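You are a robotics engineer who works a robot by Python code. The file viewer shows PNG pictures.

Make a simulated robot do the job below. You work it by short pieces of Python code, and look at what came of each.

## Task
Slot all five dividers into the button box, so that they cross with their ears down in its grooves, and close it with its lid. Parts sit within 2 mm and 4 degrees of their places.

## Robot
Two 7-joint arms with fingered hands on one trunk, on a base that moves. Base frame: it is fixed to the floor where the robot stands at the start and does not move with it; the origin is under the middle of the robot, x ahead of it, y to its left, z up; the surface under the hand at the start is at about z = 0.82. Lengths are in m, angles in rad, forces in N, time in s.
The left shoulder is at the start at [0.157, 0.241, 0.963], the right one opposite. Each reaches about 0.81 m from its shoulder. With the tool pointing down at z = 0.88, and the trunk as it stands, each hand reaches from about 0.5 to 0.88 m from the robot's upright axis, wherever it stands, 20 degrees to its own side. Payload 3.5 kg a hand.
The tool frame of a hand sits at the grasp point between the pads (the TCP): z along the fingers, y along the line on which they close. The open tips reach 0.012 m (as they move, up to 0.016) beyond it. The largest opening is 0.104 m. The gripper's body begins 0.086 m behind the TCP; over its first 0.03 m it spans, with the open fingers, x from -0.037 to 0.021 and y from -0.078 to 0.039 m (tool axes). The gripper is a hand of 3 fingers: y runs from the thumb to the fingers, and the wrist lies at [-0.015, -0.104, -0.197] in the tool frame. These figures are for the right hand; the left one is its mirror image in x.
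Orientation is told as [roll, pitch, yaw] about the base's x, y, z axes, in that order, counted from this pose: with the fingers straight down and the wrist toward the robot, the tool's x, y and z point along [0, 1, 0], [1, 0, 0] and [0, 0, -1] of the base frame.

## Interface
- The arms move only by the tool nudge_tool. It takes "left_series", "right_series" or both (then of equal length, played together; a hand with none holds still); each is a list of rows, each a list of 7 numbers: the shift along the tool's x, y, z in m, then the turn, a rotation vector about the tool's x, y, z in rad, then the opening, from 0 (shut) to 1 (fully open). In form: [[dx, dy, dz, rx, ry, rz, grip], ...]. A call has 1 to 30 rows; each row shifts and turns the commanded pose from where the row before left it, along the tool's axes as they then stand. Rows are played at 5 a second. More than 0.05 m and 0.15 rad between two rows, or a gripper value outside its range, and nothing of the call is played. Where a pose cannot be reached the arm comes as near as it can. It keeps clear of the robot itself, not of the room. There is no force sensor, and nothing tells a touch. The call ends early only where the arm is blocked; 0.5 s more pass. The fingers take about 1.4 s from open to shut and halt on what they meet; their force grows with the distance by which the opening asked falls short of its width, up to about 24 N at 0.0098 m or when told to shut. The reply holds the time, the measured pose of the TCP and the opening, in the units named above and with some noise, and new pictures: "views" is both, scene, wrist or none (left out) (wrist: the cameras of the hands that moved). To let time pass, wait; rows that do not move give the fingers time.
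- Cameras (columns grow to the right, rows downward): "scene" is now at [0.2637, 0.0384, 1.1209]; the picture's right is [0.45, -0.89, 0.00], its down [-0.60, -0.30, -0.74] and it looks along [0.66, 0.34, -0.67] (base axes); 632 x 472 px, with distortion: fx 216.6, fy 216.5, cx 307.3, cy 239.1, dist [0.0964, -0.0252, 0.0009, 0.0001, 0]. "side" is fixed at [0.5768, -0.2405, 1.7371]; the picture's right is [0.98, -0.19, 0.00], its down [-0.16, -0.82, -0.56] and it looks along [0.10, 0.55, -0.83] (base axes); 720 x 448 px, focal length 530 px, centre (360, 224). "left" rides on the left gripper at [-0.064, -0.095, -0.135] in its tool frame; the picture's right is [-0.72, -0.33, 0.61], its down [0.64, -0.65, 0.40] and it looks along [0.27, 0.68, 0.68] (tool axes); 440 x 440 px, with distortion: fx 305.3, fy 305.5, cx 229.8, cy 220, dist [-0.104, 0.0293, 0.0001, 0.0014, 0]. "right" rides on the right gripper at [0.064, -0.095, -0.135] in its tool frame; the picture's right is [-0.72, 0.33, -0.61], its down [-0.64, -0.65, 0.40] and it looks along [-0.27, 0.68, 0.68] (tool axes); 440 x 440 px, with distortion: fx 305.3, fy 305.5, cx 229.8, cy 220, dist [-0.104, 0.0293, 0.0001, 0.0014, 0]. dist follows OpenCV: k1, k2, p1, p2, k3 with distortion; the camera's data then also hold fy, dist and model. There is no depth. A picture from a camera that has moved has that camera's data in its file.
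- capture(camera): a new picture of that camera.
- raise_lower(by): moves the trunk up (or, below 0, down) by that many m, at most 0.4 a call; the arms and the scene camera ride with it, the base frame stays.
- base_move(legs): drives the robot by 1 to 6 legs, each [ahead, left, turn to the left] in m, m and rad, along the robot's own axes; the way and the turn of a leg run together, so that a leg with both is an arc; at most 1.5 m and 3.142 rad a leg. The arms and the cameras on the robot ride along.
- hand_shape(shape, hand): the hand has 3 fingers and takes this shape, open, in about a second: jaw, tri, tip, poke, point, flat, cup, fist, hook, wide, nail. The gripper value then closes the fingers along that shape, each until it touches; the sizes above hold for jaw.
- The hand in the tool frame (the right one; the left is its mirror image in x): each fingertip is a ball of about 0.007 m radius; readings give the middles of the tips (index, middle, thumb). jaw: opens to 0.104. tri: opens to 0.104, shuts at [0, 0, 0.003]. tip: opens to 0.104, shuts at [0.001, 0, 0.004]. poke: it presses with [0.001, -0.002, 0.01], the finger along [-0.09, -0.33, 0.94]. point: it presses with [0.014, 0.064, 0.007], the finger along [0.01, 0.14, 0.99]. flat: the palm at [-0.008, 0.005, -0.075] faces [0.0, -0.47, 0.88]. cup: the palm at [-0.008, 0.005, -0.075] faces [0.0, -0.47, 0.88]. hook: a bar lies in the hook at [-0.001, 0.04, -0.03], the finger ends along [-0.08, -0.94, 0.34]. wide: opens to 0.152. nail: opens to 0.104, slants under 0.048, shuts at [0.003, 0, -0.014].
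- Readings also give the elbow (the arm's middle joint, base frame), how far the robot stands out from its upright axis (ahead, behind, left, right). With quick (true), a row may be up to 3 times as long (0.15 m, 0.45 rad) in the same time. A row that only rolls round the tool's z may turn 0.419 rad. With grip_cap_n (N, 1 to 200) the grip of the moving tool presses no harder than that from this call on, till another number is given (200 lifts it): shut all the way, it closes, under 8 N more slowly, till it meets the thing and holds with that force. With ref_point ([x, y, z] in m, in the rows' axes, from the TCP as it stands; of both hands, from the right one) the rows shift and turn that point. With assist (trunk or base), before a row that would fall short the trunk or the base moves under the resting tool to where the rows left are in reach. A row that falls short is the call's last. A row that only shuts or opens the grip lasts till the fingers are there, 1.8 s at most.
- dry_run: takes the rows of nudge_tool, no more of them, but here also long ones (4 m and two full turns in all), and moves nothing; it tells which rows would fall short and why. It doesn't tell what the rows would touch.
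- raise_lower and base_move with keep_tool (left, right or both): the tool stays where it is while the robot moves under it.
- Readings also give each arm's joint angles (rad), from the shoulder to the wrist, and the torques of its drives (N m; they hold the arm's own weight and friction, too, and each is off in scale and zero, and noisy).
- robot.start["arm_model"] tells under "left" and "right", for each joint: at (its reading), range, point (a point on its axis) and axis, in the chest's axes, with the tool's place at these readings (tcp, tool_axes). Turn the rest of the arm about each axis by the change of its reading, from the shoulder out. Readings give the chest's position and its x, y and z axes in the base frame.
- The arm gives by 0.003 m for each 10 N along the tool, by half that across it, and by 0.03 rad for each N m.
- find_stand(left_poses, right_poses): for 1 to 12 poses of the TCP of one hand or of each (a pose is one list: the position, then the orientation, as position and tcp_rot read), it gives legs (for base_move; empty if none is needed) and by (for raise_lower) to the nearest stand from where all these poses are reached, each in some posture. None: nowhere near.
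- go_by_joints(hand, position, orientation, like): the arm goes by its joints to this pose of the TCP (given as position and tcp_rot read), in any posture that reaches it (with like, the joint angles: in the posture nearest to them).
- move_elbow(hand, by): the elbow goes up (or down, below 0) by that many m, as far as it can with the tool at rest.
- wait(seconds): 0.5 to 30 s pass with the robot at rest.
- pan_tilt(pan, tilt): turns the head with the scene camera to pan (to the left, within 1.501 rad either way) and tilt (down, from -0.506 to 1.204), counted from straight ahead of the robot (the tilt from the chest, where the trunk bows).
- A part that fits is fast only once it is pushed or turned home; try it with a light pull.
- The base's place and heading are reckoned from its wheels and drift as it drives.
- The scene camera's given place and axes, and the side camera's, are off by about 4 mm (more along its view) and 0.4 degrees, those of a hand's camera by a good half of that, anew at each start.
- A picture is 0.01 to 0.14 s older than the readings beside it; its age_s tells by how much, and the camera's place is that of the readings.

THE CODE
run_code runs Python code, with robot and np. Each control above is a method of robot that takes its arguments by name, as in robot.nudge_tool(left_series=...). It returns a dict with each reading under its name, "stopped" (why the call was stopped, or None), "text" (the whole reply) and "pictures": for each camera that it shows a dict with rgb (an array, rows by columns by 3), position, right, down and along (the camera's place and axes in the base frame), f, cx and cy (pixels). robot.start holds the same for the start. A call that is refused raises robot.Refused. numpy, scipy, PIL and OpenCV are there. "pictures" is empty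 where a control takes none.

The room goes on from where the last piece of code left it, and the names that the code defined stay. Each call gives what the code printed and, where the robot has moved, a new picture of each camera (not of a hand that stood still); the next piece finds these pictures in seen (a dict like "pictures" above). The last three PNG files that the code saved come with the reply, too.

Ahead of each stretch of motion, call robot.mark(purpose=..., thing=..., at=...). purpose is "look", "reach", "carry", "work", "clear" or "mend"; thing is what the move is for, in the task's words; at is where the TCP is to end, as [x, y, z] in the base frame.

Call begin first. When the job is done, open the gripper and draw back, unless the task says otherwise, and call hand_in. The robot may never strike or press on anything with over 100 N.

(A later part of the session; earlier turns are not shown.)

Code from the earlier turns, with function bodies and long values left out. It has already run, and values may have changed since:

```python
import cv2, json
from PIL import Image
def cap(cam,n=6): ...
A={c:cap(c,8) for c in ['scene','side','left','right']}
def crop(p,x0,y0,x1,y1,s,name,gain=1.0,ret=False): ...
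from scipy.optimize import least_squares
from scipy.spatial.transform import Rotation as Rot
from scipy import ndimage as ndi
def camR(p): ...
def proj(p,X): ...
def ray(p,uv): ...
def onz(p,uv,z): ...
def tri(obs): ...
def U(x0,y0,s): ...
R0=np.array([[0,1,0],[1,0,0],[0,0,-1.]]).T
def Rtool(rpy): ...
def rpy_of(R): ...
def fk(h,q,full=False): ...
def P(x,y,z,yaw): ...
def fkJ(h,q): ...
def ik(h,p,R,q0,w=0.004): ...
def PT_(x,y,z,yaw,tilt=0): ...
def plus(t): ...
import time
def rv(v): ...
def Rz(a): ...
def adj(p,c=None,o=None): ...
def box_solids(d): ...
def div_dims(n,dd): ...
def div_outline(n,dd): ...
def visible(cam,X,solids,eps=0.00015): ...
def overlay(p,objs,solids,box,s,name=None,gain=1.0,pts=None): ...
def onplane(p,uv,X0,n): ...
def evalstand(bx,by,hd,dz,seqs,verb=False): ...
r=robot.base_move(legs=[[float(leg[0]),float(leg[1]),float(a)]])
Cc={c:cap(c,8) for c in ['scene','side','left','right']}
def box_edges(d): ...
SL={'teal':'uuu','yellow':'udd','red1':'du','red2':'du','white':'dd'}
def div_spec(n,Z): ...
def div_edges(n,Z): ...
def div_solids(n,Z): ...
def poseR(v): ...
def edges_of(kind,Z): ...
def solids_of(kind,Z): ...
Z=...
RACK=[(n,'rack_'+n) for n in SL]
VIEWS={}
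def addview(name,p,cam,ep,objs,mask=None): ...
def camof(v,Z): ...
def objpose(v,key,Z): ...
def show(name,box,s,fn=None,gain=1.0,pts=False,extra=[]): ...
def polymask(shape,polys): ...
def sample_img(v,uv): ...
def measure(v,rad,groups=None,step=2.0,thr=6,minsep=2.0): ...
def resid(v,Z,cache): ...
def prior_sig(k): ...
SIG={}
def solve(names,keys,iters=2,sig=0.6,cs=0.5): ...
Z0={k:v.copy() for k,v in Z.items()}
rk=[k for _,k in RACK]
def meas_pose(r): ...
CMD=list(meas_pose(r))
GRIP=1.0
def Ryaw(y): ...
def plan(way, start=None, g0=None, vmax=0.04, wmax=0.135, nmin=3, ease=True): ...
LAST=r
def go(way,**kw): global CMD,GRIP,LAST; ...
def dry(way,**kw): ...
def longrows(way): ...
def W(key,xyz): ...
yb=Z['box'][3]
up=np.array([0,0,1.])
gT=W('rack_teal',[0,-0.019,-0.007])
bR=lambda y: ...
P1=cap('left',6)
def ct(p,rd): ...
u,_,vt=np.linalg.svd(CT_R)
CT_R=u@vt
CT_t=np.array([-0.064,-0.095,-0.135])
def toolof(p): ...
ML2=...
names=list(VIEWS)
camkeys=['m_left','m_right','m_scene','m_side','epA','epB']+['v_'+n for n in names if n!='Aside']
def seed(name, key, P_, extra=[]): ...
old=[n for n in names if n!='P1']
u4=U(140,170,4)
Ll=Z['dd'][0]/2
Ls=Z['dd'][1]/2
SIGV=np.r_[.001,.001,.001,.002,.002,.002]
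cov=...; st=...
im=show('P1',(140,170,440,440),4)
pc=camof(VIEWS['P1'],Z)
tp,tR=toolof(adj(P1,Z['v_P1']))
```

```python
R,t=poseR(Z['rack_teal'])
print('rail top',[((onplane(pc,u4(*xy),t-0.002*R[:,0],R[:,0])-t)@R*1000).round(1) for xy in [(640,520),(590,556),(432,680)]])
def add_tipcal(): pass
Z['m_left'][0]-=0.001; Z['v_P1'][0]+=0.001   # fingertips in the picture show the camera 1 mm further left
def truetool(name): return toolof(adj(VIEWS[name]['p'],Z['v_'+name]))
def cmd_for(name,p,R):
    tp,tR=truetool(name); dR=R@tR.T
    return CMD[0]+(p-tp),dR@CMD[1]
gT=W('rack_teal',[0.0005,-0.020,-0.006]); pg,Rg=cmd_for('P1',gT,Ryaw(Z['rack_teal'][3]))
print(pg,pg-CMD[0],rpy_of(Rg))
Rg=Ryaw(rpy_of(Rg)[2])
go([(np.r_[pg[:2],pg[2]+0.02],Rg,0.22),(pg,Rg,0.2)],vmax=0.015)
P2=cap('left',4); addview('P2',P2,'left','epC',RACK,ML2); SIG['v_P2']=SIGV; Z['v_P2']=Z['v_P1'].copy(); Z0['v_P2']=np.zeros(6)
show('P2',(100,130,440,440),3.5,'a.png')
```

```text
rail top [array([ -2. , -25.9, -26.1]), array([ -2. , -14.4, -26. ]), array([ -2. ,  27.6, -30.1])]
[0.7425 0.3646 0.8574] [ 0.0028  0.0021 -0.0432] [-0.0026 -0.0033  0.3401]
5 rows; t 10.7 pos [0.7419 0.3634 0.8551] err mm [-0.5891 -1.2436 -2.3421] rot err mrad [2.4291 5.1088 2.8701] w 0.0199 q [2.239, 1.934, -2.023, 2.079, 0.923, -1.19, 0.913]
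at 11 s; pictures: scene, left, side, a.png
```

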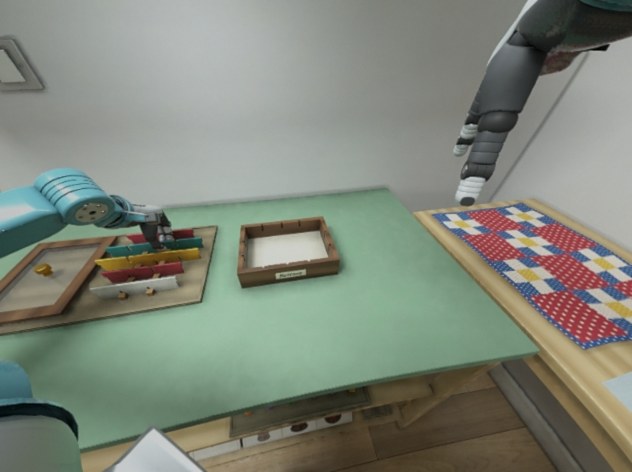

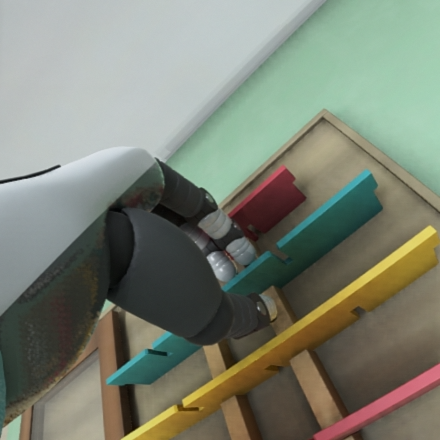

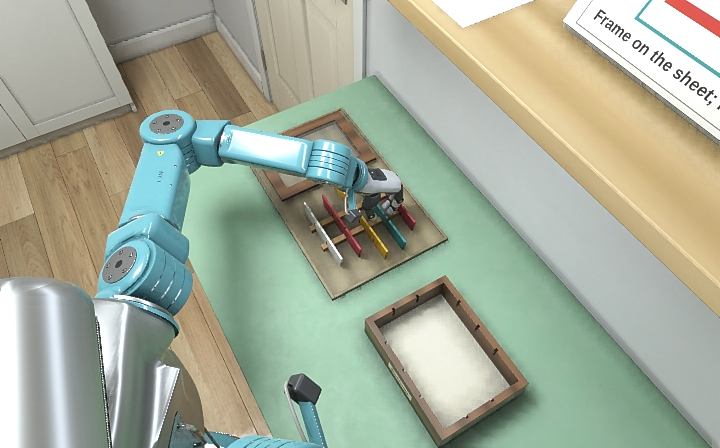

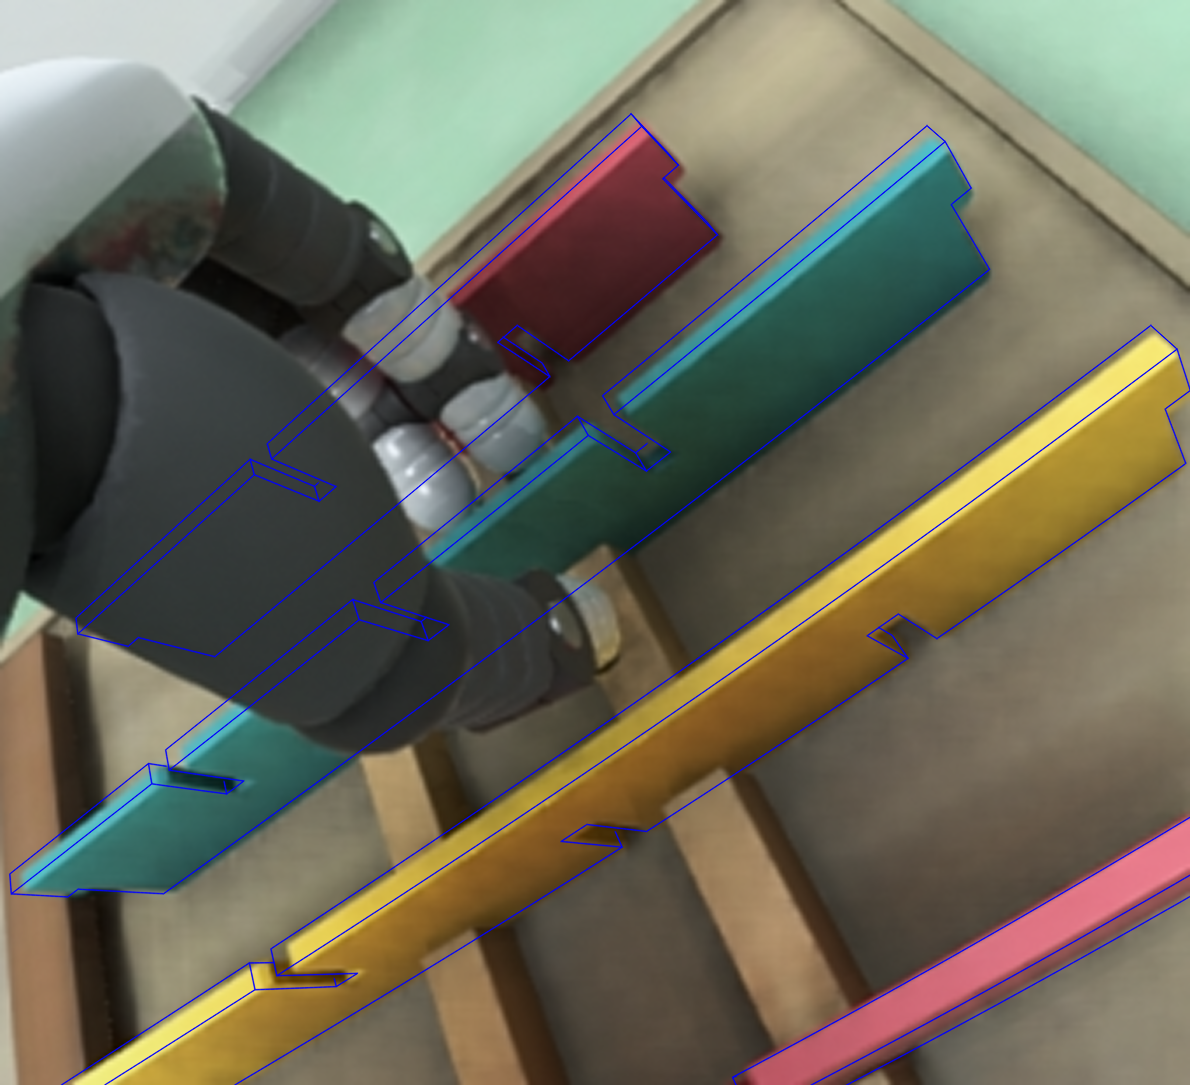

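```python
rng=np.random.default_rng(0)
def align(name,key,sig,rad=14,objs=None):
    v=VIEWS[name]; p=camof(v,Z); H_,W_=p['rgb'].shape[:2]; ob=objs or v['objs']
    sol=[objpose(v,k,Z)+(solids_of(n,Z),) for n,k in v['objs']+v.get('occ',[])]
    loc=[];dirs=[]
    for n,k in ob:
        a,b,g=edges_of(n,Z); X=[];D=[]
        for i in range(len(a)):
            Ln=np.linalg.norm(b[i]-a[i]); m=max(1,int(Ln/(0.0015 if Ln<0.04 else 0.005))); s=(np.arange(m)+.5)/m
            X.append(a[i]+s[:,None]*(b[i]-a[i])); D.append(np.tile((b[i]-a[i])/Ln,(m,1)))
        loc.append(np.vstack(X)); dirs.append(np.vstack(D))
    def wpts(Z2,e=0):
        return np.vstack([(loc[i]+e*dirs[i])@objpose(v,k,Z2)[0].T+objpose(v,k,Z2)[1] for i,(n,k) in enumerate(ob)])
    X=wpts(Z); c=(X-p['position'])@camR(p).T; uv=proj(p,X)
    ok=visible(p['position'],X,sol)&(c[:,2]>0.03)&(np.hypot(c[:,0],c[:,1])<1.5*c[:,2])&(uv>5).all(1)&(uv<[W_-5,H_-5]).all(1)
    if v['mask'] is not None: ok[ok]&=~v['mask'][uv[ok,1].astype(int),uv[ok,0].astype(int)]
    tg=(proj(p,wpts(Z,1e-4))-uv)[ok]; tg/=np.linalg.norm(tg,axis=1)[:,None]; nr=np.c_[-tg[:,1],tg[:,0]]; uv=uv[ok]
    J=[]
    for j in range(len(sig)):
        Z2=dict(Z); Z2[key]=Z[key].copy(); Z2[key][j]+=1e-5
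        J.append(((proj(camof(v,Z2),wpts(Z2))[ok]-uv)*nr).sum(1)/1e-5)
    J=np.array(J); off=np.arange(-rad-1,rad+1.01,0.25)
    pr=np.mean([sample_img(v,uv[:,None]+off[None,:,None]*nr[:,None]+w*tg[:,None]) for w in(-1.5,0,1.5)],0)
    G0=np.minimum(np.linalg.norm(pr[:,4:]-pr[:,:-4],axis=2),30)**0.75; G0[:,[0,-1]]=0; o=off[2:-2]; I=np.arange(len(uv))[None]
    def score(D,G): return G[I,np.clip(np.rint((D@J-o[0])*4).astype(int),0,len(o)-1)].mean(1)-0.03*((D/sig)**2).sum(1)
    best=[]
    for tr in range(4):
        mu=np.zeros(len(sig)); Cv=np.diag(np.array(sig)**2)
        for it,sm in enumerate([5,4,3,3,2,2,1,1,0.5,0.5]):
            G=ndi.gaussian_filter1d(G0,sm*(1+tr)/2,axis=1); D=rng.multivariate_normal(mu,Cv,3000 if it==0 else 800); s=score(D,G); E=D[np.argsort(-s)[:40]]
            mu=E.mean(0); Cv=np.cov(E.T)*1.6+np.diag((np.array(sig)*0.01)**2)
        best.append((float(score(mu[None],G0)[0]),mu))
    best.sort(key=lambda x:-x[0]); Z[key]=Z[key].copy(); Z[key][:len(sig)]+=best[0][1]
    return [round(b[0],2) for b in best]
def refine(name,keys,rads=(2,1.5)):
    for rad in rads:
        measure(VIEWS[name],rad,minsep=1.5); st,cov=solve([name],keys,cs=rad/3)
    return st,cov
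def newview(name,objs,mask=ML2,n=5,cam='left'):
    addview(name,cap(cam,n),cam,'epC',objs,mask); SIG['v_'+name]=SIGV; Z0['v_'+name]=np.zeros(6)
SV=np.r_[.002,.002,.002,.005,.005,.005]
def rel(name,key):
    tp,tR=truetool(name); R,t=objpose(VIEWS[name],key,Z)
    return (tp-t)@R*1000, Rot.from_matrix(R.T@tR@R0.T).as_euler('xyz')*1000
t0=time.time(); print(align('P2','v_P2',SV),time.time()-t0); print(refine('P2',['v_P2'])[0],Z['v_P2'],rel('P2','rack_teal'))
show('P2',(100,130,440,440),3.5,'a.png')
```

```text
[10.63, 10.63, 10.62, 10.62] 0.5675919055938721
{'P2': (677, 0.11)} [-0.001   0.0005 -0.0025 -0.0007  0.0002 -0.0009] (array([ -1.2033, -19.0806,  -4.9804]), array([4.3829, 4.7817, 2.8309]))
at 11 s; pictures: a.png
```

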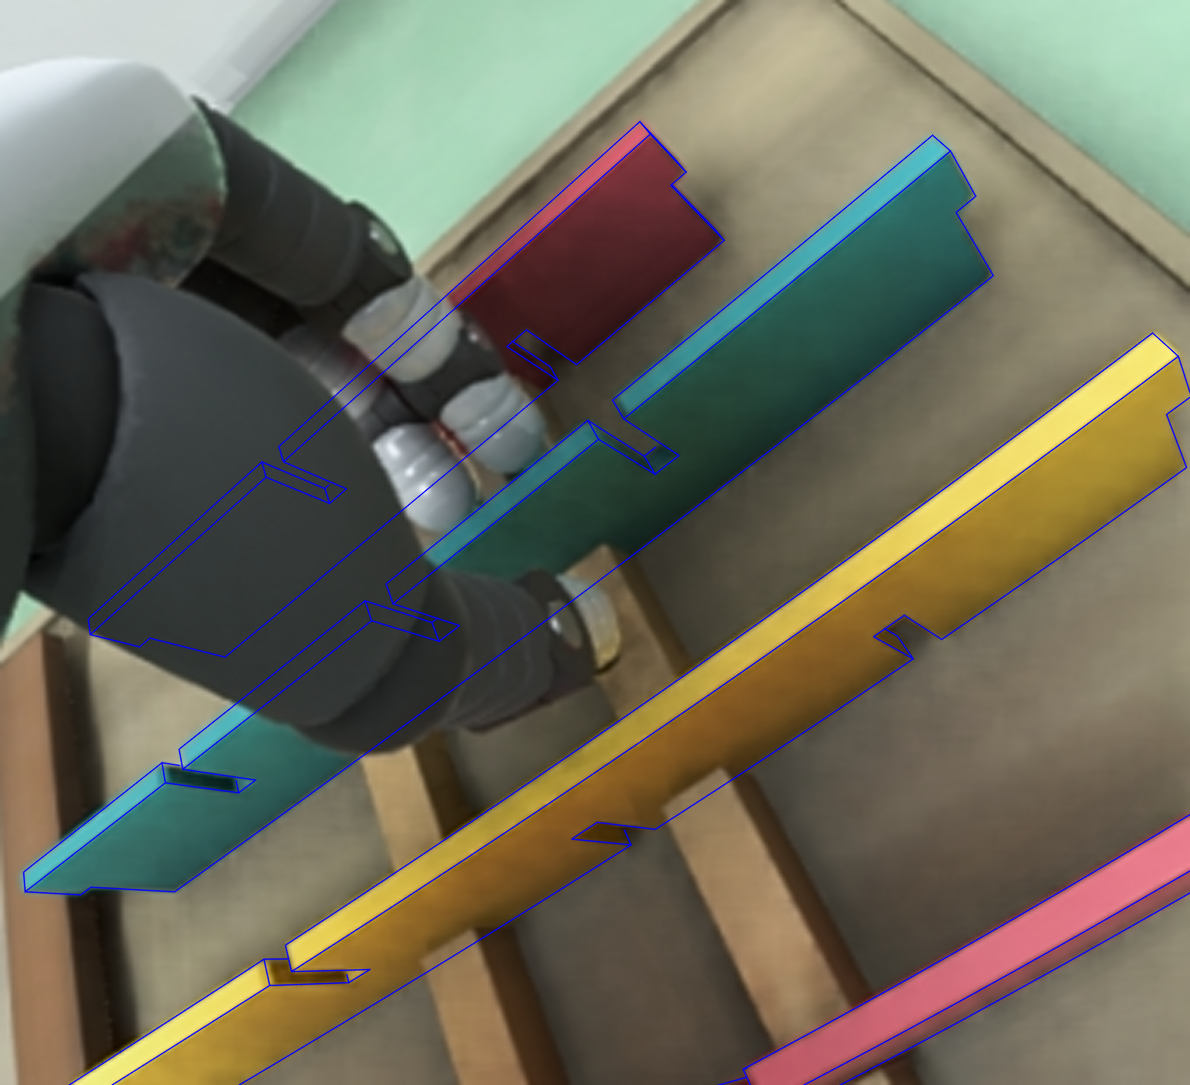

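```python
def shut(g=0.0,**kw):
    global LAST,GRIP
    LAST=robot.nudge_tool(left_series=[[0,0,0,0,0,0,g]],**kw); GRIP=g
    print('t',LAST['clock'],'w',LAST['left_gripper_width'],LAST['left_fingertips'],LAST['stopped'])
Rr=poseR(Z['rack_teal'])[0]
go([(CMD[0]+Rr@np.array([0.0013,0,-0.002]),CMD[1],0.12)],nmin=1,ease=False)
shut()
newview('P3',[o for o in RACK if o[0]!='teal'])
VIEWS['P3']['occ']=[('teal','rack_teal')]
print(align('P3','v_P3',SV),refine('P3',['v_P3'])[0],rel('P3','rack_teal'))
def mkheld(name,kind,key,src):
    tp,tR=truetool(name); R,t=poseR(Z[src]); Rw=tR@R0.T; Rl=Rw.T@R
    e=Rot.from_matrix(Rl).as_euler('xyz'); Z[key]=np.r_[Rw.T@(t-tp),e[2],e[1],e[0]]; Z0[key]=Z[key].copy()
    VIEWS[name]['objs']=VIEWS[name]['objs']+[(kind,key)]; VIEWS[name]['occ']=[]
mkheld('P3','teal','held_P3','rack_teal'); print(Z['held_P3'])
print(align('P3','held_P3',np.r_[.001,.001,.001,.01,.05,.01],objs=[('teal','held_P3')]),refine('P3',['v_P3','held_P3'])[0],Z['held_P3']*1000)
show('P3',(100,130,440,440),3.5,'a.png')
```

```text
1 rows; t 11.4 pos [0.7437 0.363  0.8549] err mm [-0.0183 -2.0802 -0.545 ] rot err mrad [2.4291 5.1088 2.8701] w 0.017 q [2.239, 1.929, -2.028, 2.072, 0.922, -1.182, 0.915]
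t 12.5 w 0.0 [[-0.0061, 0.0063, 0.004], [0.0107, 0.0074, 0.0033], [-0.0001, -0.0065, 0.0031]] None
[9.75, 9.75, 9.74, 9.73] {'P3': (428, 0.11)} (array([  0.2838, -19.1517,  -7.5068]), array([2.7114, 4.6568, 2.1241]))
[-0.0003  0.0192  0.0075 -0.0021 -0.0047 -0.0027]
[10.96, 10.96, 10.95, 10.95] {'P3': (668, 0.1)} [-0.9941 19.131   7.4082 -1.8432 -1.2555 -3.2127]
at 12 s; pictures: scene, left, side, a.png
```

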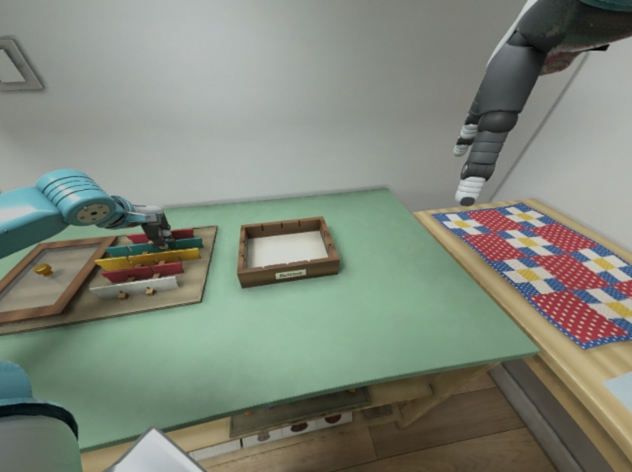

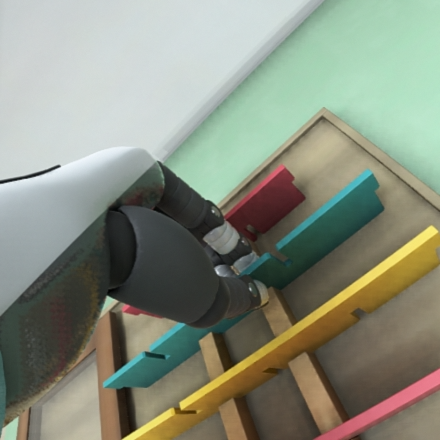

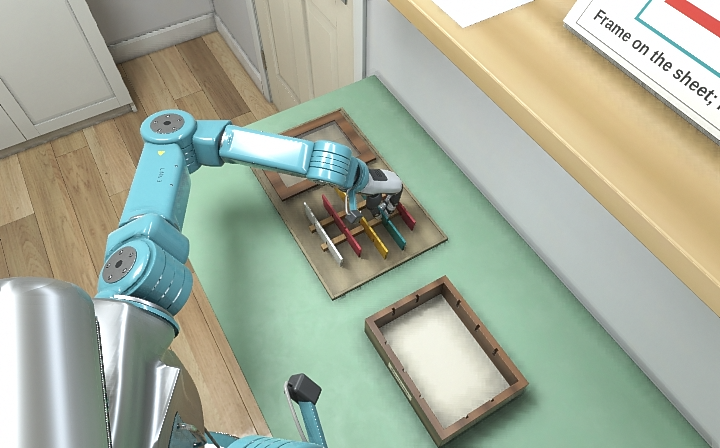

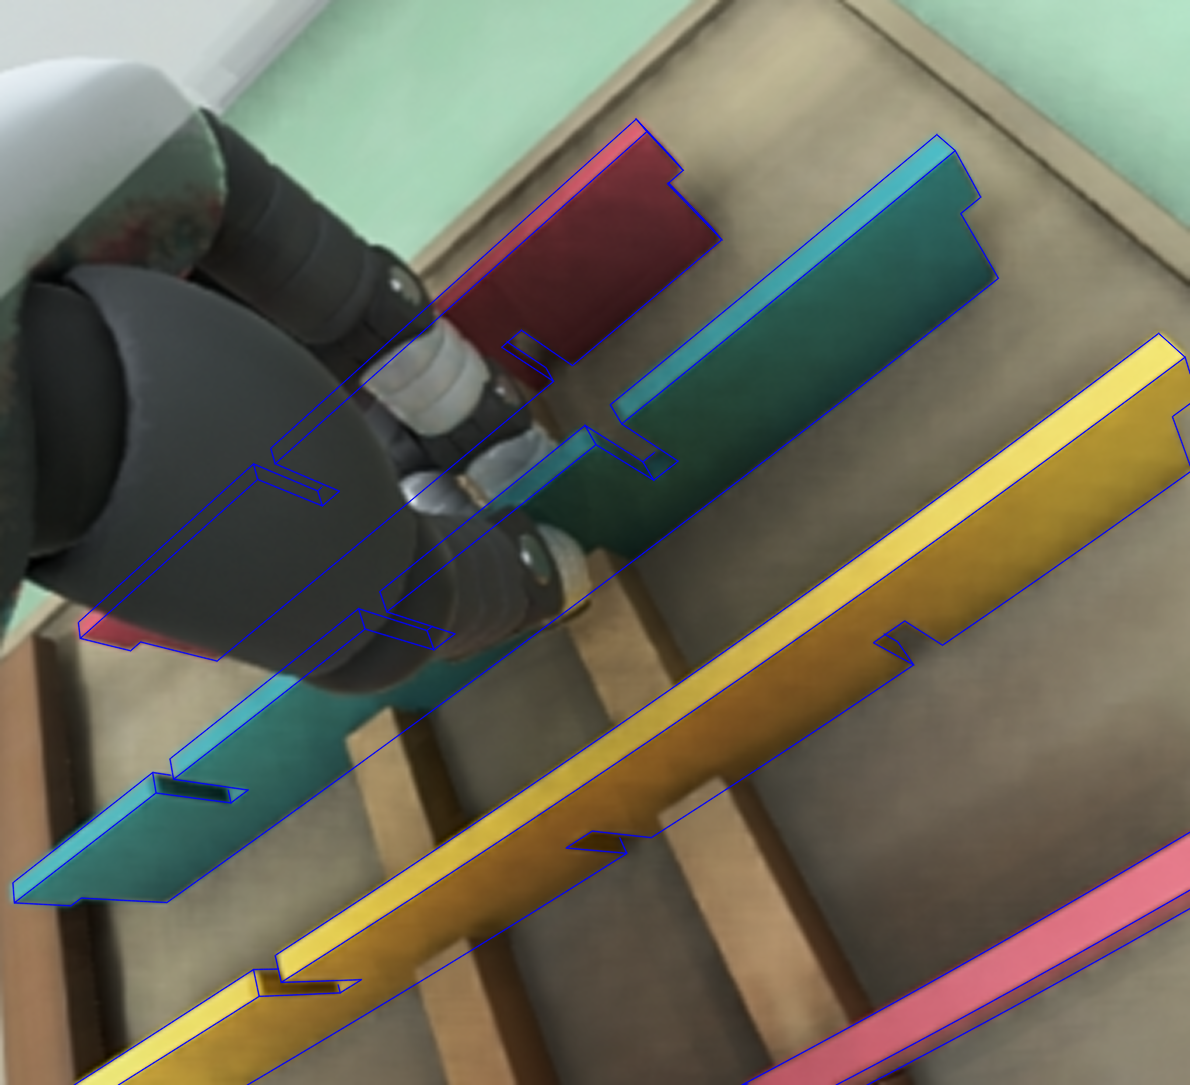

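```python
ML3=polymask((440,440),[[(0,176),(125,142),(160,152),(220,198),(245,232),(262,255),(240,275),(268,280),(273,308),(235,324),(202,332),(180,325),(108,300),(70,372),(0,425)]])
def tool_for(R,t,hk):
    Rl,tl=poseR(Z[hk]); Rw=R@Rl.T; return t-Rw@tl,Rw@R0
def slotpose(kind,g,h=0.0):
    # pose of the divider in the box; h = height of its top edge over the rim
    Rb,tb=poseR(Z['box'])
    if len(SL[kind])==3: return Rb,tb+Rb@np.array([Z['bd'][8+g],0,h])
    return Rb@Rz(-np.pi/2),tb+Rb@np.array([0,Z['bd'][10+g],h])
ph,Rh=tool_for(*slotpose('teal',0,0.041),'held_P3'); ph,Rh=cmd_for('P3',ph,Rh); print(ph,rpy_of(Rh))
p0,R0c=CMD
way=[(p0+0.015*up,R0c,0,0.01),(p0+0.05*up,R0c,0,0.025),(np.r_[(0.8*p0+0.2*ph)[:2],0.935],R0c,0),(np.r_[(0.12*p0+0.88*ph)[:2],0.935],Rh,0),(ph,Rh,0,0.025)]
d=dry(way)
if 'every row' in d['text']:
    robot.mark(purpose='carry',thing='teal long divider',at=list(map(float,tool_for(*slotpose('teal',0,-0.008),'held_P3')[0])))
    go(way)
    newview('P4',[('box','box'),('teal','held_P4')],ML3); Z['held_P4']=Z['held_P3'].copy(); Z0['held_P4']=Z['held_P3'].copy()
    print(align('P4','held_P4',np.r_[.001,.001,.001,.01,.05,.02],objs=[('teal','held_P4')]))
    print(align('P4','v_P4',SV,objs=[('box','box')]))
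    print(refine('P4',['v_P4','held_P4'])[0],Z['held_P4']*1000,Z['v_P4']*1000)
    show('P4',(60,100,440,440),3.2,'a.png')
```

```text
[0.7592 0.0229 0.91  ] [ 0.0006 -0.0012  0.34  ]
15 every row is in reach
left fingertips at the last pose, as now bent (base frame): [[0.767, 0.018, 0.905], [0.762, 0.035, 0.905], [0.753, 0.02, 0.906]]
15 rows; t 16.0 pos [0.759  0.022  0.9081] err mm [-0.1565 -0.9358 -1.9357] rot err mrad [-1.9515  3.7553 -1.0109] w 0.0 q [2.117, 0.815, -1.925, 2.126, 1.093, -1.593, 1.962]
[10.31, 10.3, 10.27, 10.27]
[11.85, 11.78, 11.77, 11.76]
{'P4': (770, 0.16)} [  1.1517  18.4325   8.0844 -39.2156  63.5542   6.3427] [ 1.1648  0.6104  0.0789  0.5603 -0.4465  0.4412]
at 16 s; pictures: scene, left, side, a.png
```

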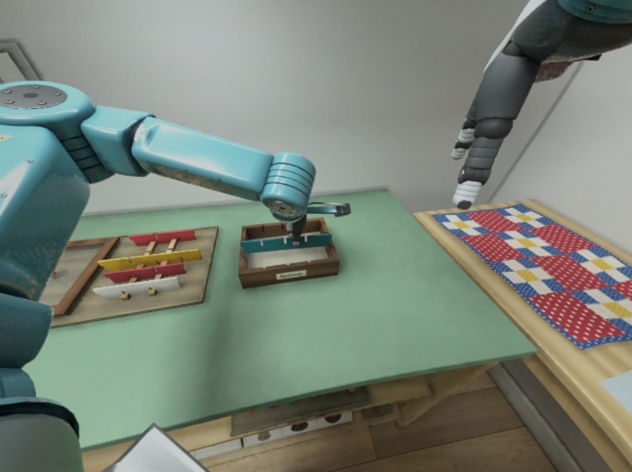

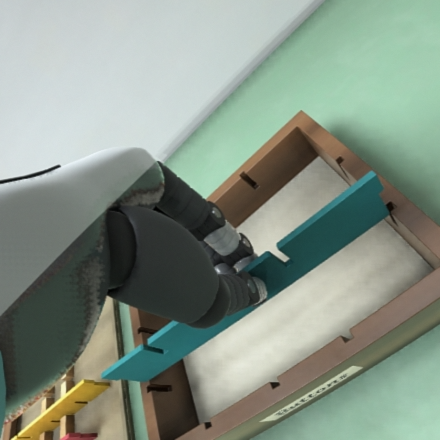

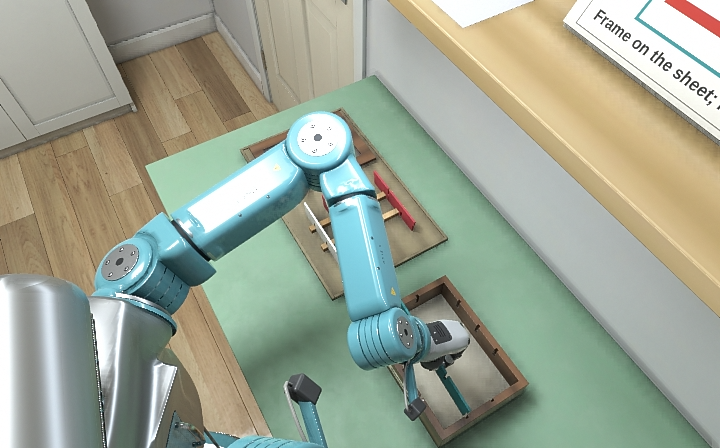

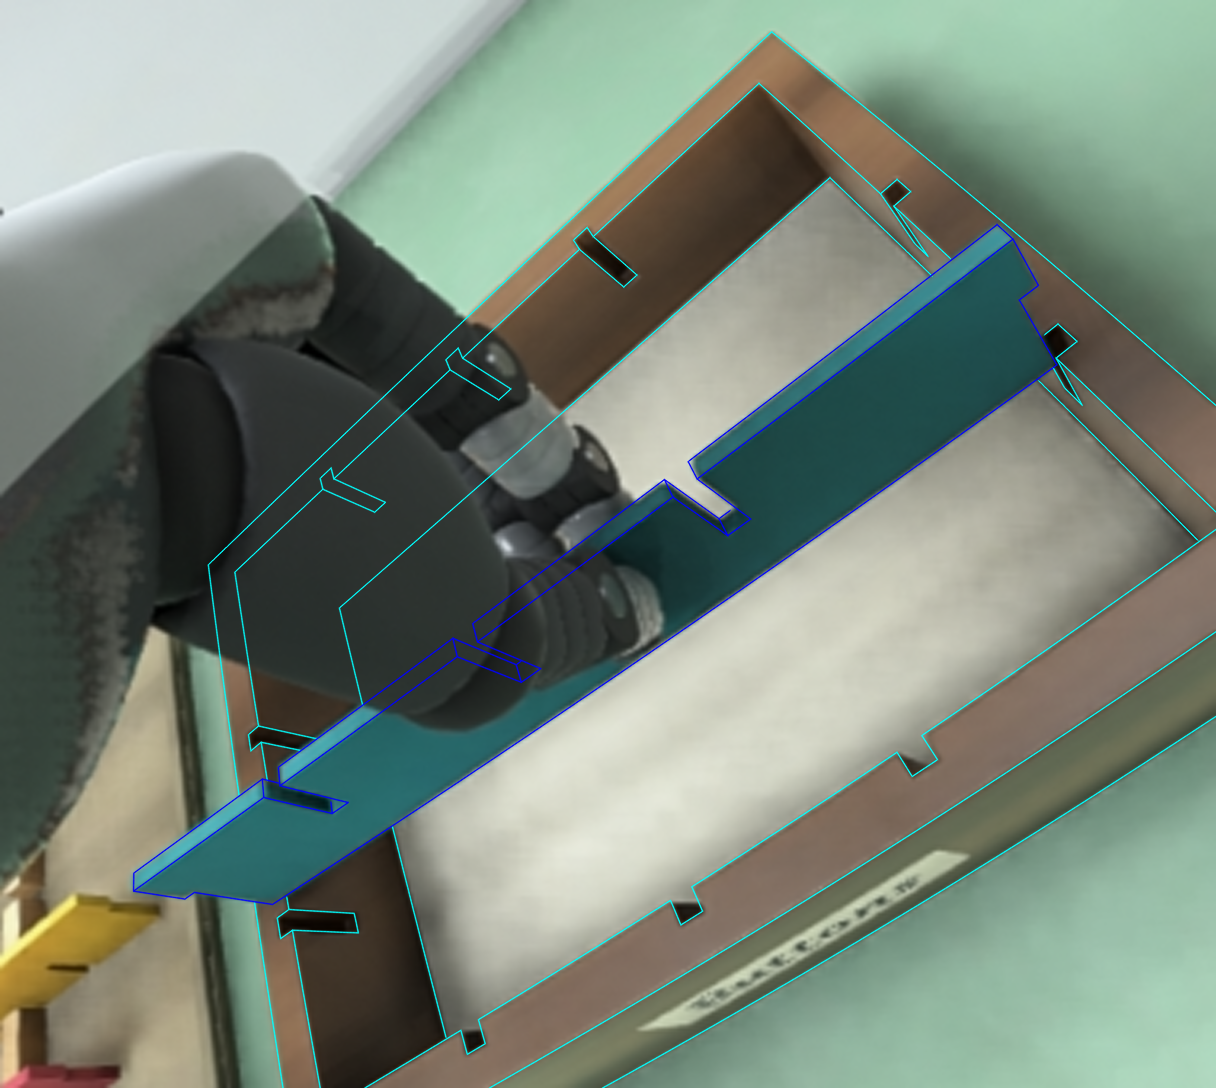

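```python
def full(extra=[],its=2):
    names=list(VIEWS); ks=['box','bd','dd','m_left','m_right','m_scene','m_side','epA','epB']+rk+['v_'+n for n in names if n!='Aside']+sorted({k for n in names for _,k in VIEWS[n]['objs'] if k.startswith(('held','in_'))})+extra
    for i in range(its):
        for n in names: measure(VIEWS[n],1.5,minsep=1.5)
        st,cov=solve(names,ks,iters=1)
    return st,cov
for n in names:
    if n[0] in 'ABC': VIEWS[n]['wt']=0.3
st,cov=full(its=3); print(st)
for k in ['box','m_left','v_P4','held_P3','held_P4']: print(k,Z[k]*1000,cov[k]*1000)
print(Z['bd']*1000,Z['dd']*1000)
def inbox(name,kind,key,g):
    R,t=objpose(VIEWS[name],key,Z); Rs,ts=slotpose(kind,g); l,_,Hd,el,eh=div_spec(kind,Z)[:5]; out={}
    for nm,x in [('ear+',(0,l,-eh)),('ear-',(0,-l,-eh)),('foot+',(0,l-el,-Hd)),('foot-',(0,-l+el,-Hd)),('top',(0,0,0))]:
        out[nm]=(((R@np.array(x)+t-ts)@Rs-[0,x[1],0])*1000).round(2)
    print(name,' '.join(f'{k}{v}' for k,v in out.items()),'rot(pitch,lean,yaw) mrad',(Rot.from_matrix(Rs.T@R).as_euler('xyz')*1000).round(1))
    return out
inbox('P4','teal','held_P4',0)
show('P4',(330,150,420,240),10,'a.png',1.4,pts=True); show('P4',(90,320,200,410),9,'b.png',1.4,pts=True)
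```

```text
{'Aside': (749, 0.1), 'Ascene': (293, 0.11), 'Aleft': (554, 0.14), 'Aright': (459, 0.13), 'Bscene': (274, 0.12), 'Bleft': (694, 0.11), 'Bright': (400, 0.1), 'Cscene': (267, 0.12), 'Cleft': (516, 0.11), 'Cright': (142, 0.13), 'P1': (589, 0.08), 'P2': (676, 0.08), 'P3': (673, 0.08), 'P4': (781, 0.14)}
box [783.3252  50.5509 874.6305 340.9887  -0.      -0.    ] [1.383  1.2663 1.9681 2.1397 0.01   0.01  ]
m_left [-2.0839 -0.977   0.8774  4.5948  0.9672 -0.5375] [1.4341 1.2669 1.6356 1.6723 1.554  1.6426]
v_P4 [ 0.2137 -0.0054  0.2018  0.4108  0.2199  0.2204] [0.717  0.6856 0.6023 1.2575 1.3968 1.1671]
held_P3 [-1.1079 18.8985  6.7322 -2.5793 -3.6635 -3.2803] [1.3028 1.2392 1.8987 2.5248 4.1078 2.3123]
held_P4 [  1.0459  18.201    7.3878 -40.3082  60.711    5.7042] [1.3037 1.2383 1.8978 2.512  4.4331 2.1277]
[173.4804 233.3017  11.7394  55.2958  43.6278   5.2298   4.6833  21.7215 -33.0638  17.9598 -44.9084   4.909   59.7858] [215.3096 155.364    3.8966  35.3009   3.5728  13.3145   5.1162  18.0235]
P4 ear+[ 6.62 -0.1  27.1 ] ear-[-2.51  0.1  25.55] foot+[5.17 0.12 5.13] foot-[-3.66  0.31  3.63] top[ 2.85 -0.13 39.61] rot(pitch,lean,yaw) mrad [  7.2  59.7 -42. ]
at 16 s; pictures: a.png, b.png
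```

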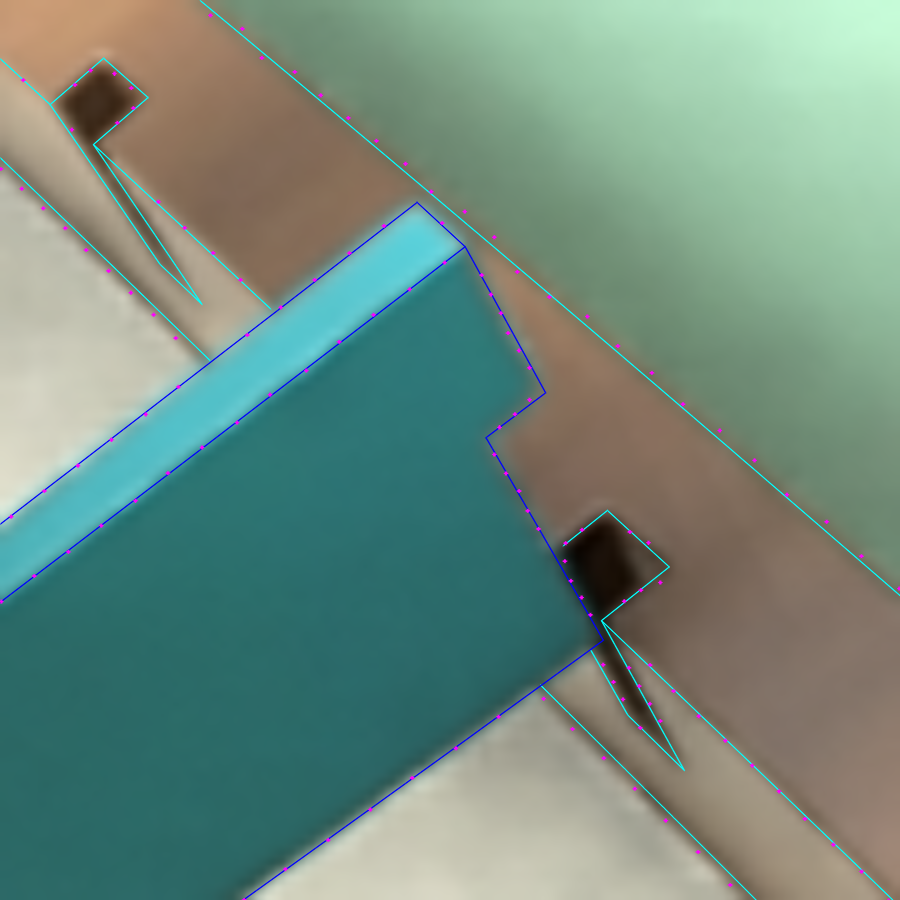

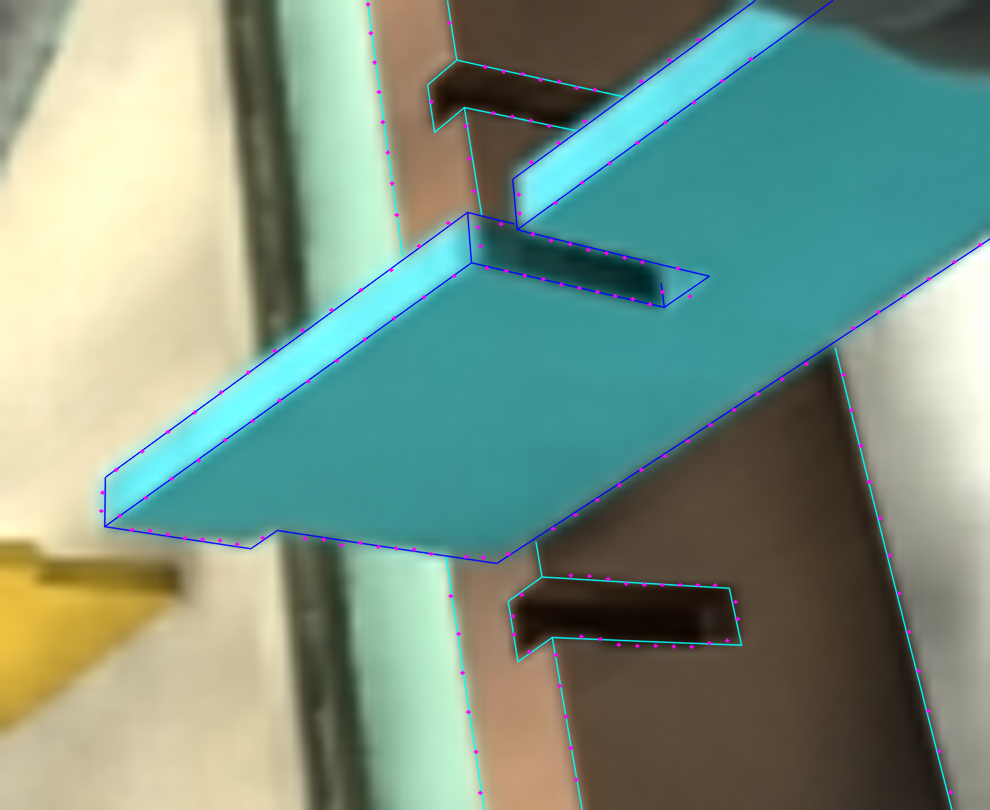

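```python
def edgeres(name,minn=8):
    v=VIEWS[name]; m=v['meas']; r_=resid(v,Z,{})
    for oi,(n,k) in enumerate(v['objs']):
        a,b,g=edges_of(n,Z)
        for e in np.unique(m['ei'][m['oi']==oi]):
            I=(m['oi']==oi)&(m['ei']==e)
            if I.sum()>=minn:
                rr=r_[I]; print(n,g[e],(a[e]*1000).round(0),(b[e]*1000).round(0),I.sum(),'n',m['n'][I].mean(0).round(1),[round(float(np.median(x)),2) for x in np.array_split(rr,3)],'w',m['w'][I].mean().round(1))
edgeres('P4')
```

```text
box o [  87. -117.    0.] [ 87. 117.   0.] 26 n [-0.7 -0.7] [-0.06, -0.06, -0.12] w 1.0
box o [-87. 117.   0.] [ 87. 117.   0.] 23 n [ 1.  -0.1] [-0.07, 0.06, 0.12] w 1.0
box f [  75. -105.  -44.] [ 75. 105. -44.] 23 n [-0.7 -0.8] [-0.16, -0.16, -0.18] w 1.0
box f [-75. 105. -44.] [ 75. 105. -44.] 15 n [ 1.  -0.2] [-0.24, -0.26, -0.13] w 1.0
box i [  75. -105.    0.] [ 75. -48.   0.] 17 n [-0.7 -0.7] [0.16, 0.16, 0.18] w 1.0
box g [ 75. -48.   0.] [ 75. -48. -22.] 8 n [-0.7  0.8] [0.07, -0.02, -0.16] w 1.0
box g [ 75. -42.   0.] [ 75. -42. -22.] 8 n [-0.6  0.8] [0.13, 0.1, 0.13] w 1.0
box i [-75. 105.   0.] [-36. 105.   0.] 12 n [ 1.  -0.2] [-0.07, 0.03, 0.04] w 1.0
box g [-36. 105.   0.] [-36. 105. -22.] 9 n [-0.  1.] [0.04, -0.44, 0.09] w 1.0
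box g [-30. 105.   0.] [-30. 105. -22.] 9 n [-0.1  1. ] [0.36, -0.17, 0.15] w 1.0
box o [ -87. -117.    0.] [-87. 117.   0.] 61 n [-0.5 -0.8] [-0.32, -0.14, -0.14] w 1.0
box o [ -87. -117.    0.] [  87. -117.    0.] 51 n [ 0.6 -0.8] [-0.49, 0.05, -0.32] w 0.8
box b [ -87. -117.  -55.] [-87. 117. -55.] 52 n [-0.5 -0.9] [0.13, 0.09, 0.11] w 1.0
box f [ -75. -105.  -44.] [  75. -105.  -44.] 29 n [ 0.7 -0.7] [0.73, 0.71, 0.64] w 1.0
box i [ -75. -105.    0.] [-75. -48.   0.] 26 n [-0.6 -0.8] [1.17, -0.09, 0.08] w 1.0
box i [-75. -42.   0.] [-75.   2.   0.] 18 n [-0.5 -0.8] [0.21, 0.07, 0.1] w 1.0
box i [-75.   8.   0.] [-75.  57.   0.] 17 n [-0.5 -0.8] [0.06, 0.12, -0.05] w 1.0
box i [ -75. -105.    0.] [ -36. -105.    0.] 15 n [ 0.7 -0.7] [0.25, 0.14, 0.12] w 1.0
box i [  21. -105.    0.] [  75. -105.    0.] 12 n [ 0.7 -0.7] [-0.06, -0.16, 0.0] w 0.9
teal top [   2. -108.    0.] [  2. -47.   0.] 28 n [-0.6 -0.8] [0.01, 0.06, 0.06] w 1.0
teal top [  -2. -108.    0.] [ -2. -47.   0.] 30 n [-0.6 -0.8] [-0.04, -0.0, 0.03] w 1.0
teal vert [  2. -42. -18.] [  2. -42.   0.] 8 n [ 0.6 -0.8] [0.2, 0.26, 0.21] w 1.0
teal top [-2.  7.  0.] [-2. 57.  0.] 8 n [-0.6 -0.8] [-0.0, 0.01, 0.03] w 1.0
teal vert [-2. 57.  0.] [ -2.  57. -18.] 8 n [-0.2  1. ] [-0.17, -0.19, -0.1] w 0.9
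teal vert [ -2.  62. -18.] [-2. 62.  0.] 10 n [ 0.2 -1. ] [-0.01, 0.02, 0.04] w 1.0
teal top [ 2. 62.  0.] [  2. 108.   0.] 13 n [-0.6 -0.8] [-0.16, -0.16, 0.02] w 1.0
teal top [-2. 62.  0.] [ -2. 108.   0.] 13 n [-0.6 -0.8] [0.02, 0.02, 0.04] w 1.0
teal vert [ -2. 104. -13.] [ -2. 104. -35.] 10 n [-0.1  1. ] [-0.31, 0.01, 0.23] w 1.0
teal bot [ -2. 104. -35.] [  -2. -104.  -35.] 57 n [0.6 0.8] [-0.15, 0.07, 0.01] w 1.0
teal vert [  -2. -104.  -35.] [  -2. -104.  -13.] 9 n [ 0.9 -0.5] [-0.16, 0.05, 0.07] w 0.9
at 16 s; pictures: none, as the robot has not moved
```

```python
for sk in [('f','b'),('f',),('b',),('o','b'),()]:
    VIEWS['P4']['skip']=sk; measure(VIEWS['P4'],1.5,minsep=1.5); solve(['P4'],['v_P4','held_P4'],cs=0.3); print(sk,end=' '); inbox('P4','teal','held_P4',0)
def target_cmd(name,kind,g,h,dx=0,dy=0,pitch=0):
    R,t=slotpose(kind,g,h); t=t+R@np.array([dx,dy,0]); R=R@rv([pitch,0,0])
    return cmd_for(name,*tool_for(R,t,'held_'+name))
def look(name,prev,kind,g,fixed,mask=None,sig=None,fn='a.png'):
    hk='held_'+name; newview(name,fixed+[(kind,hk)],ML3 if mask is None else mask); Z[hk]=Z['held_'+prev].copy(); Z0[hk]=Z[hk].copy()
    a=align(name,hk,np.r_[.001,.001,.001,.02,.05,.02] if sig is None else sig,objs=[(kind,hk)]); b=align(name,'v_'+name,SV,objs=fixed)
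    for rad in (2,1.5,1.5):
        measure(VIEWS[name],rad,minsep=1.5); st,cov=solve([name],['v_'+name,hk],cs=0.35)
    print(a,b,st,'held',(Z[hk]*1000).round(1),'v',(Z['v_'+name]*1000).round(1))
    if fn: show(name,(60,100,440,440),3.2,fn,1.2)
    return inbox(name,kind,hk,g)
p,R=target_cmd('P4','teal',0,0.0368); print(p-CMD[0],rpy_of(R))
go([(p,R,0)],nmin=3)
o=look('P5','P4','teal',0,[('box','box')])
```

```text
('f', 'b') P4 ear+[ 6.59 -0.06 27.08] ear-[-2.54  0.14 25.6 ] foot+[5.14 0.15 5.1 ] foot-[-3.69  0.34  3.68] top[ 2.81 -0.08 39.63] rot(pitch,lean,yaw) mrad [  6.8  59.5 -42. ]
('f',) P4 ear+[ 6.61 -0.06 27.06] ear-[-2.52  0.14 25.5 ] foot+[5.17 0.16 5.09] foot-[-3.65  0.35  3.58] top[ 2.82 -0.09 39.57] rot(pitch,lean,yaw) mrad [  7.2  58.8 -42. ]
('b',) P4 ear+[ 6.59 -0.09 27.13] ear-[-2.57  0.11 25.71] foot+[5.12 0.12 5.16] foot-[-3.73  0.31  3.79] top[ 2.81 -0.11 39.71] rot(pitch,lean,yaw) mrad [  6.6  60.3 -42.1]
('o', 'b') P4 ear+[ 6.62 -0.13 27.19] ear-[-2.49  0.06 25.73] foot+[5.15 0.07 5.22] foot-[-3.66  0.27  3.81] top[ 2.86 -0.16 39.75] rot(pitch,lean,yaw) mrad [  6.8  60.4 -42. ]
() P4 ear+[ 6.62 -0.1  27.12] ear-[-2.52  0.1  25.53] foot+[5.17 0.12 5.14] foot-[-3.67  0.31  3.61] top[ 2.83 -0.14 39.62] rot(pitch,lean,yaw) mrad [  7.4  59.4 -42. ]
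[-0.0015 -0.0005 -0.0027] [-0.0092 -0.0602  0.3825]
3 rows; t 17.0 pos [0.7574 0.022  0.9066] err mm [-0.2072 -0.4425 -0.7503] rot err mrad [5.4775 5.6821 2.8797] w 0.0 q [2.143, 0.778, -1.97, 2.155, 1.063, -1.634, 2.066]
[11.43, 11.43, 11.43, 11.43] [11.77, 11.67, 11.67, 11.67] {'P5': (780, 0.13)} held [  1.   18.1   7.3 -35.8  62.6   7. ] v [ 0.6  0.9  0.5 -0.8  5.2 -0.4]
P5 ear+[ 0.03  0.28 25.03] ear-[ 0.98  0.28 24.41] foot+[-0.07  0.34  3.03] foot-[0.84 0.35 2.43] top[ 0.58  0.24 38.03] rot(pitch,lean,yaw) mrad [2.9 5.4 4.4]
at 17 s; pictures: scene, left, side, a.png
```

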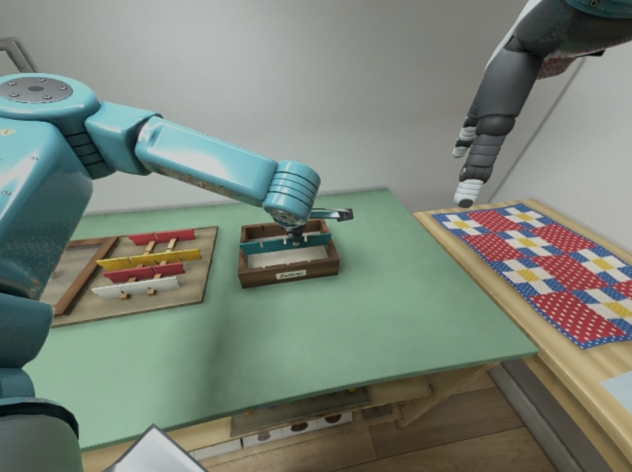

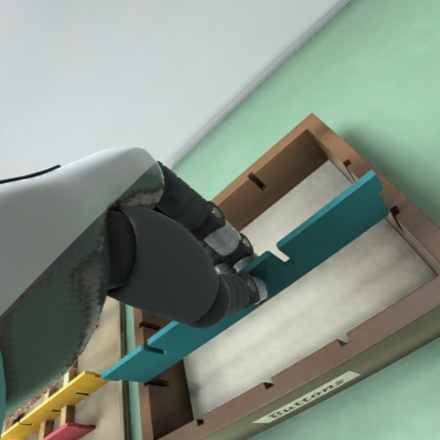

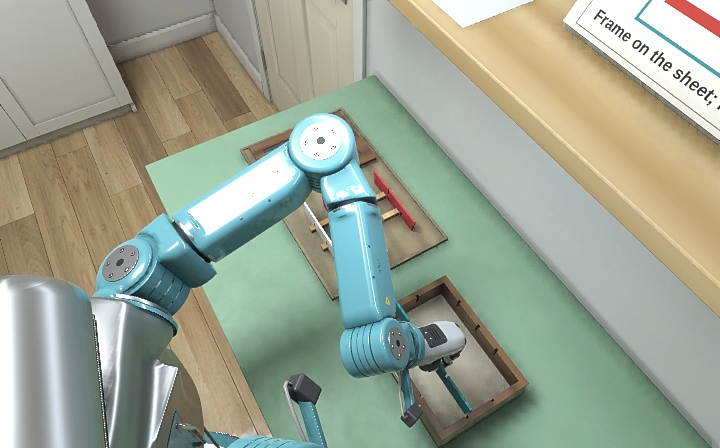

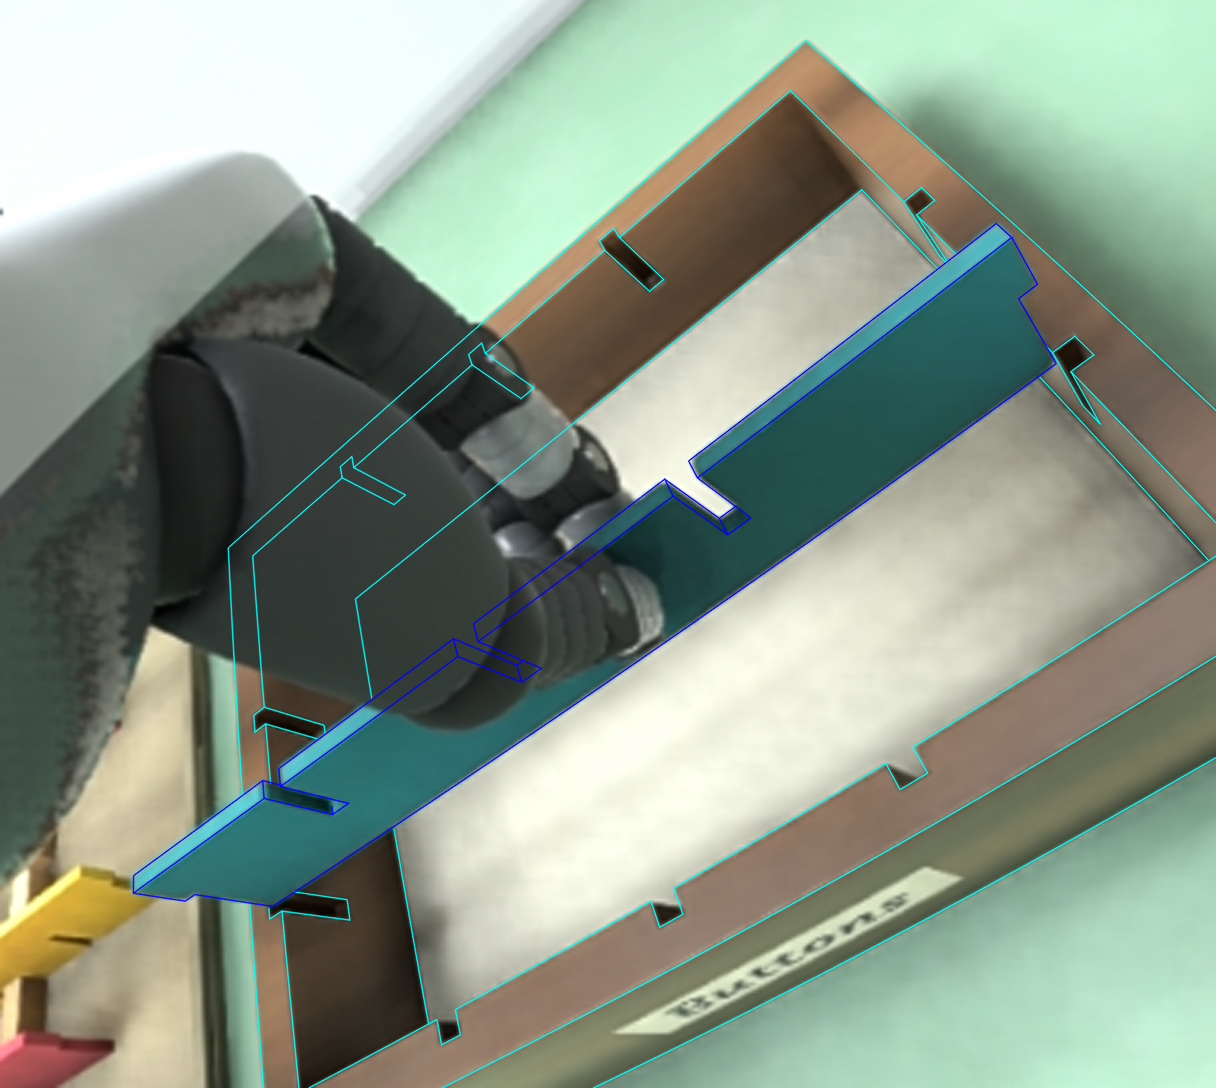

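```python
p1,R1=target_cmd('P5','teal',0,0.035); p,R=target_cmd('P5','teal',0,0.0152)
go([(p1,R1,0,0.004),(p,R,0,0.008)])
o=look('P6','P5','teal',0,[('box','box')])
```

```text
6 rows; t 18.5 pos [0.7566 0.0228 0.8841] err mm [-0.5143  0.8126 -0.4718] rot err mrad [-3.4274  1.3243  5.483 ] w 0.0 q [2.091, 0.78, -1.993, 2.164, 0.993, -1.616, 2.11]
[11.19, 11.19, 11.18, 11.18] [11.72, 11.65, 11.65, 11.65] {'P6': (805, 0.15)} held [  1.   18.1   7.4 -36.5  62.6   6.7] v [-0.1  0.   0.1 -0.6 -0.5 -1.2]
P6 ear+[-0.17  1.02  2.16] ear-[1.17 1.03 3.36] foot+[ -0.09   0.9  -19.81] foot-[  1.21   0.9  -18.65] top[ 0.46  1.1  16.07] rot(pitch,lean,yaw) mrad [-5.6 -2.7  6.3]
at 19 s; pictures: scene, left, side, a.png
```

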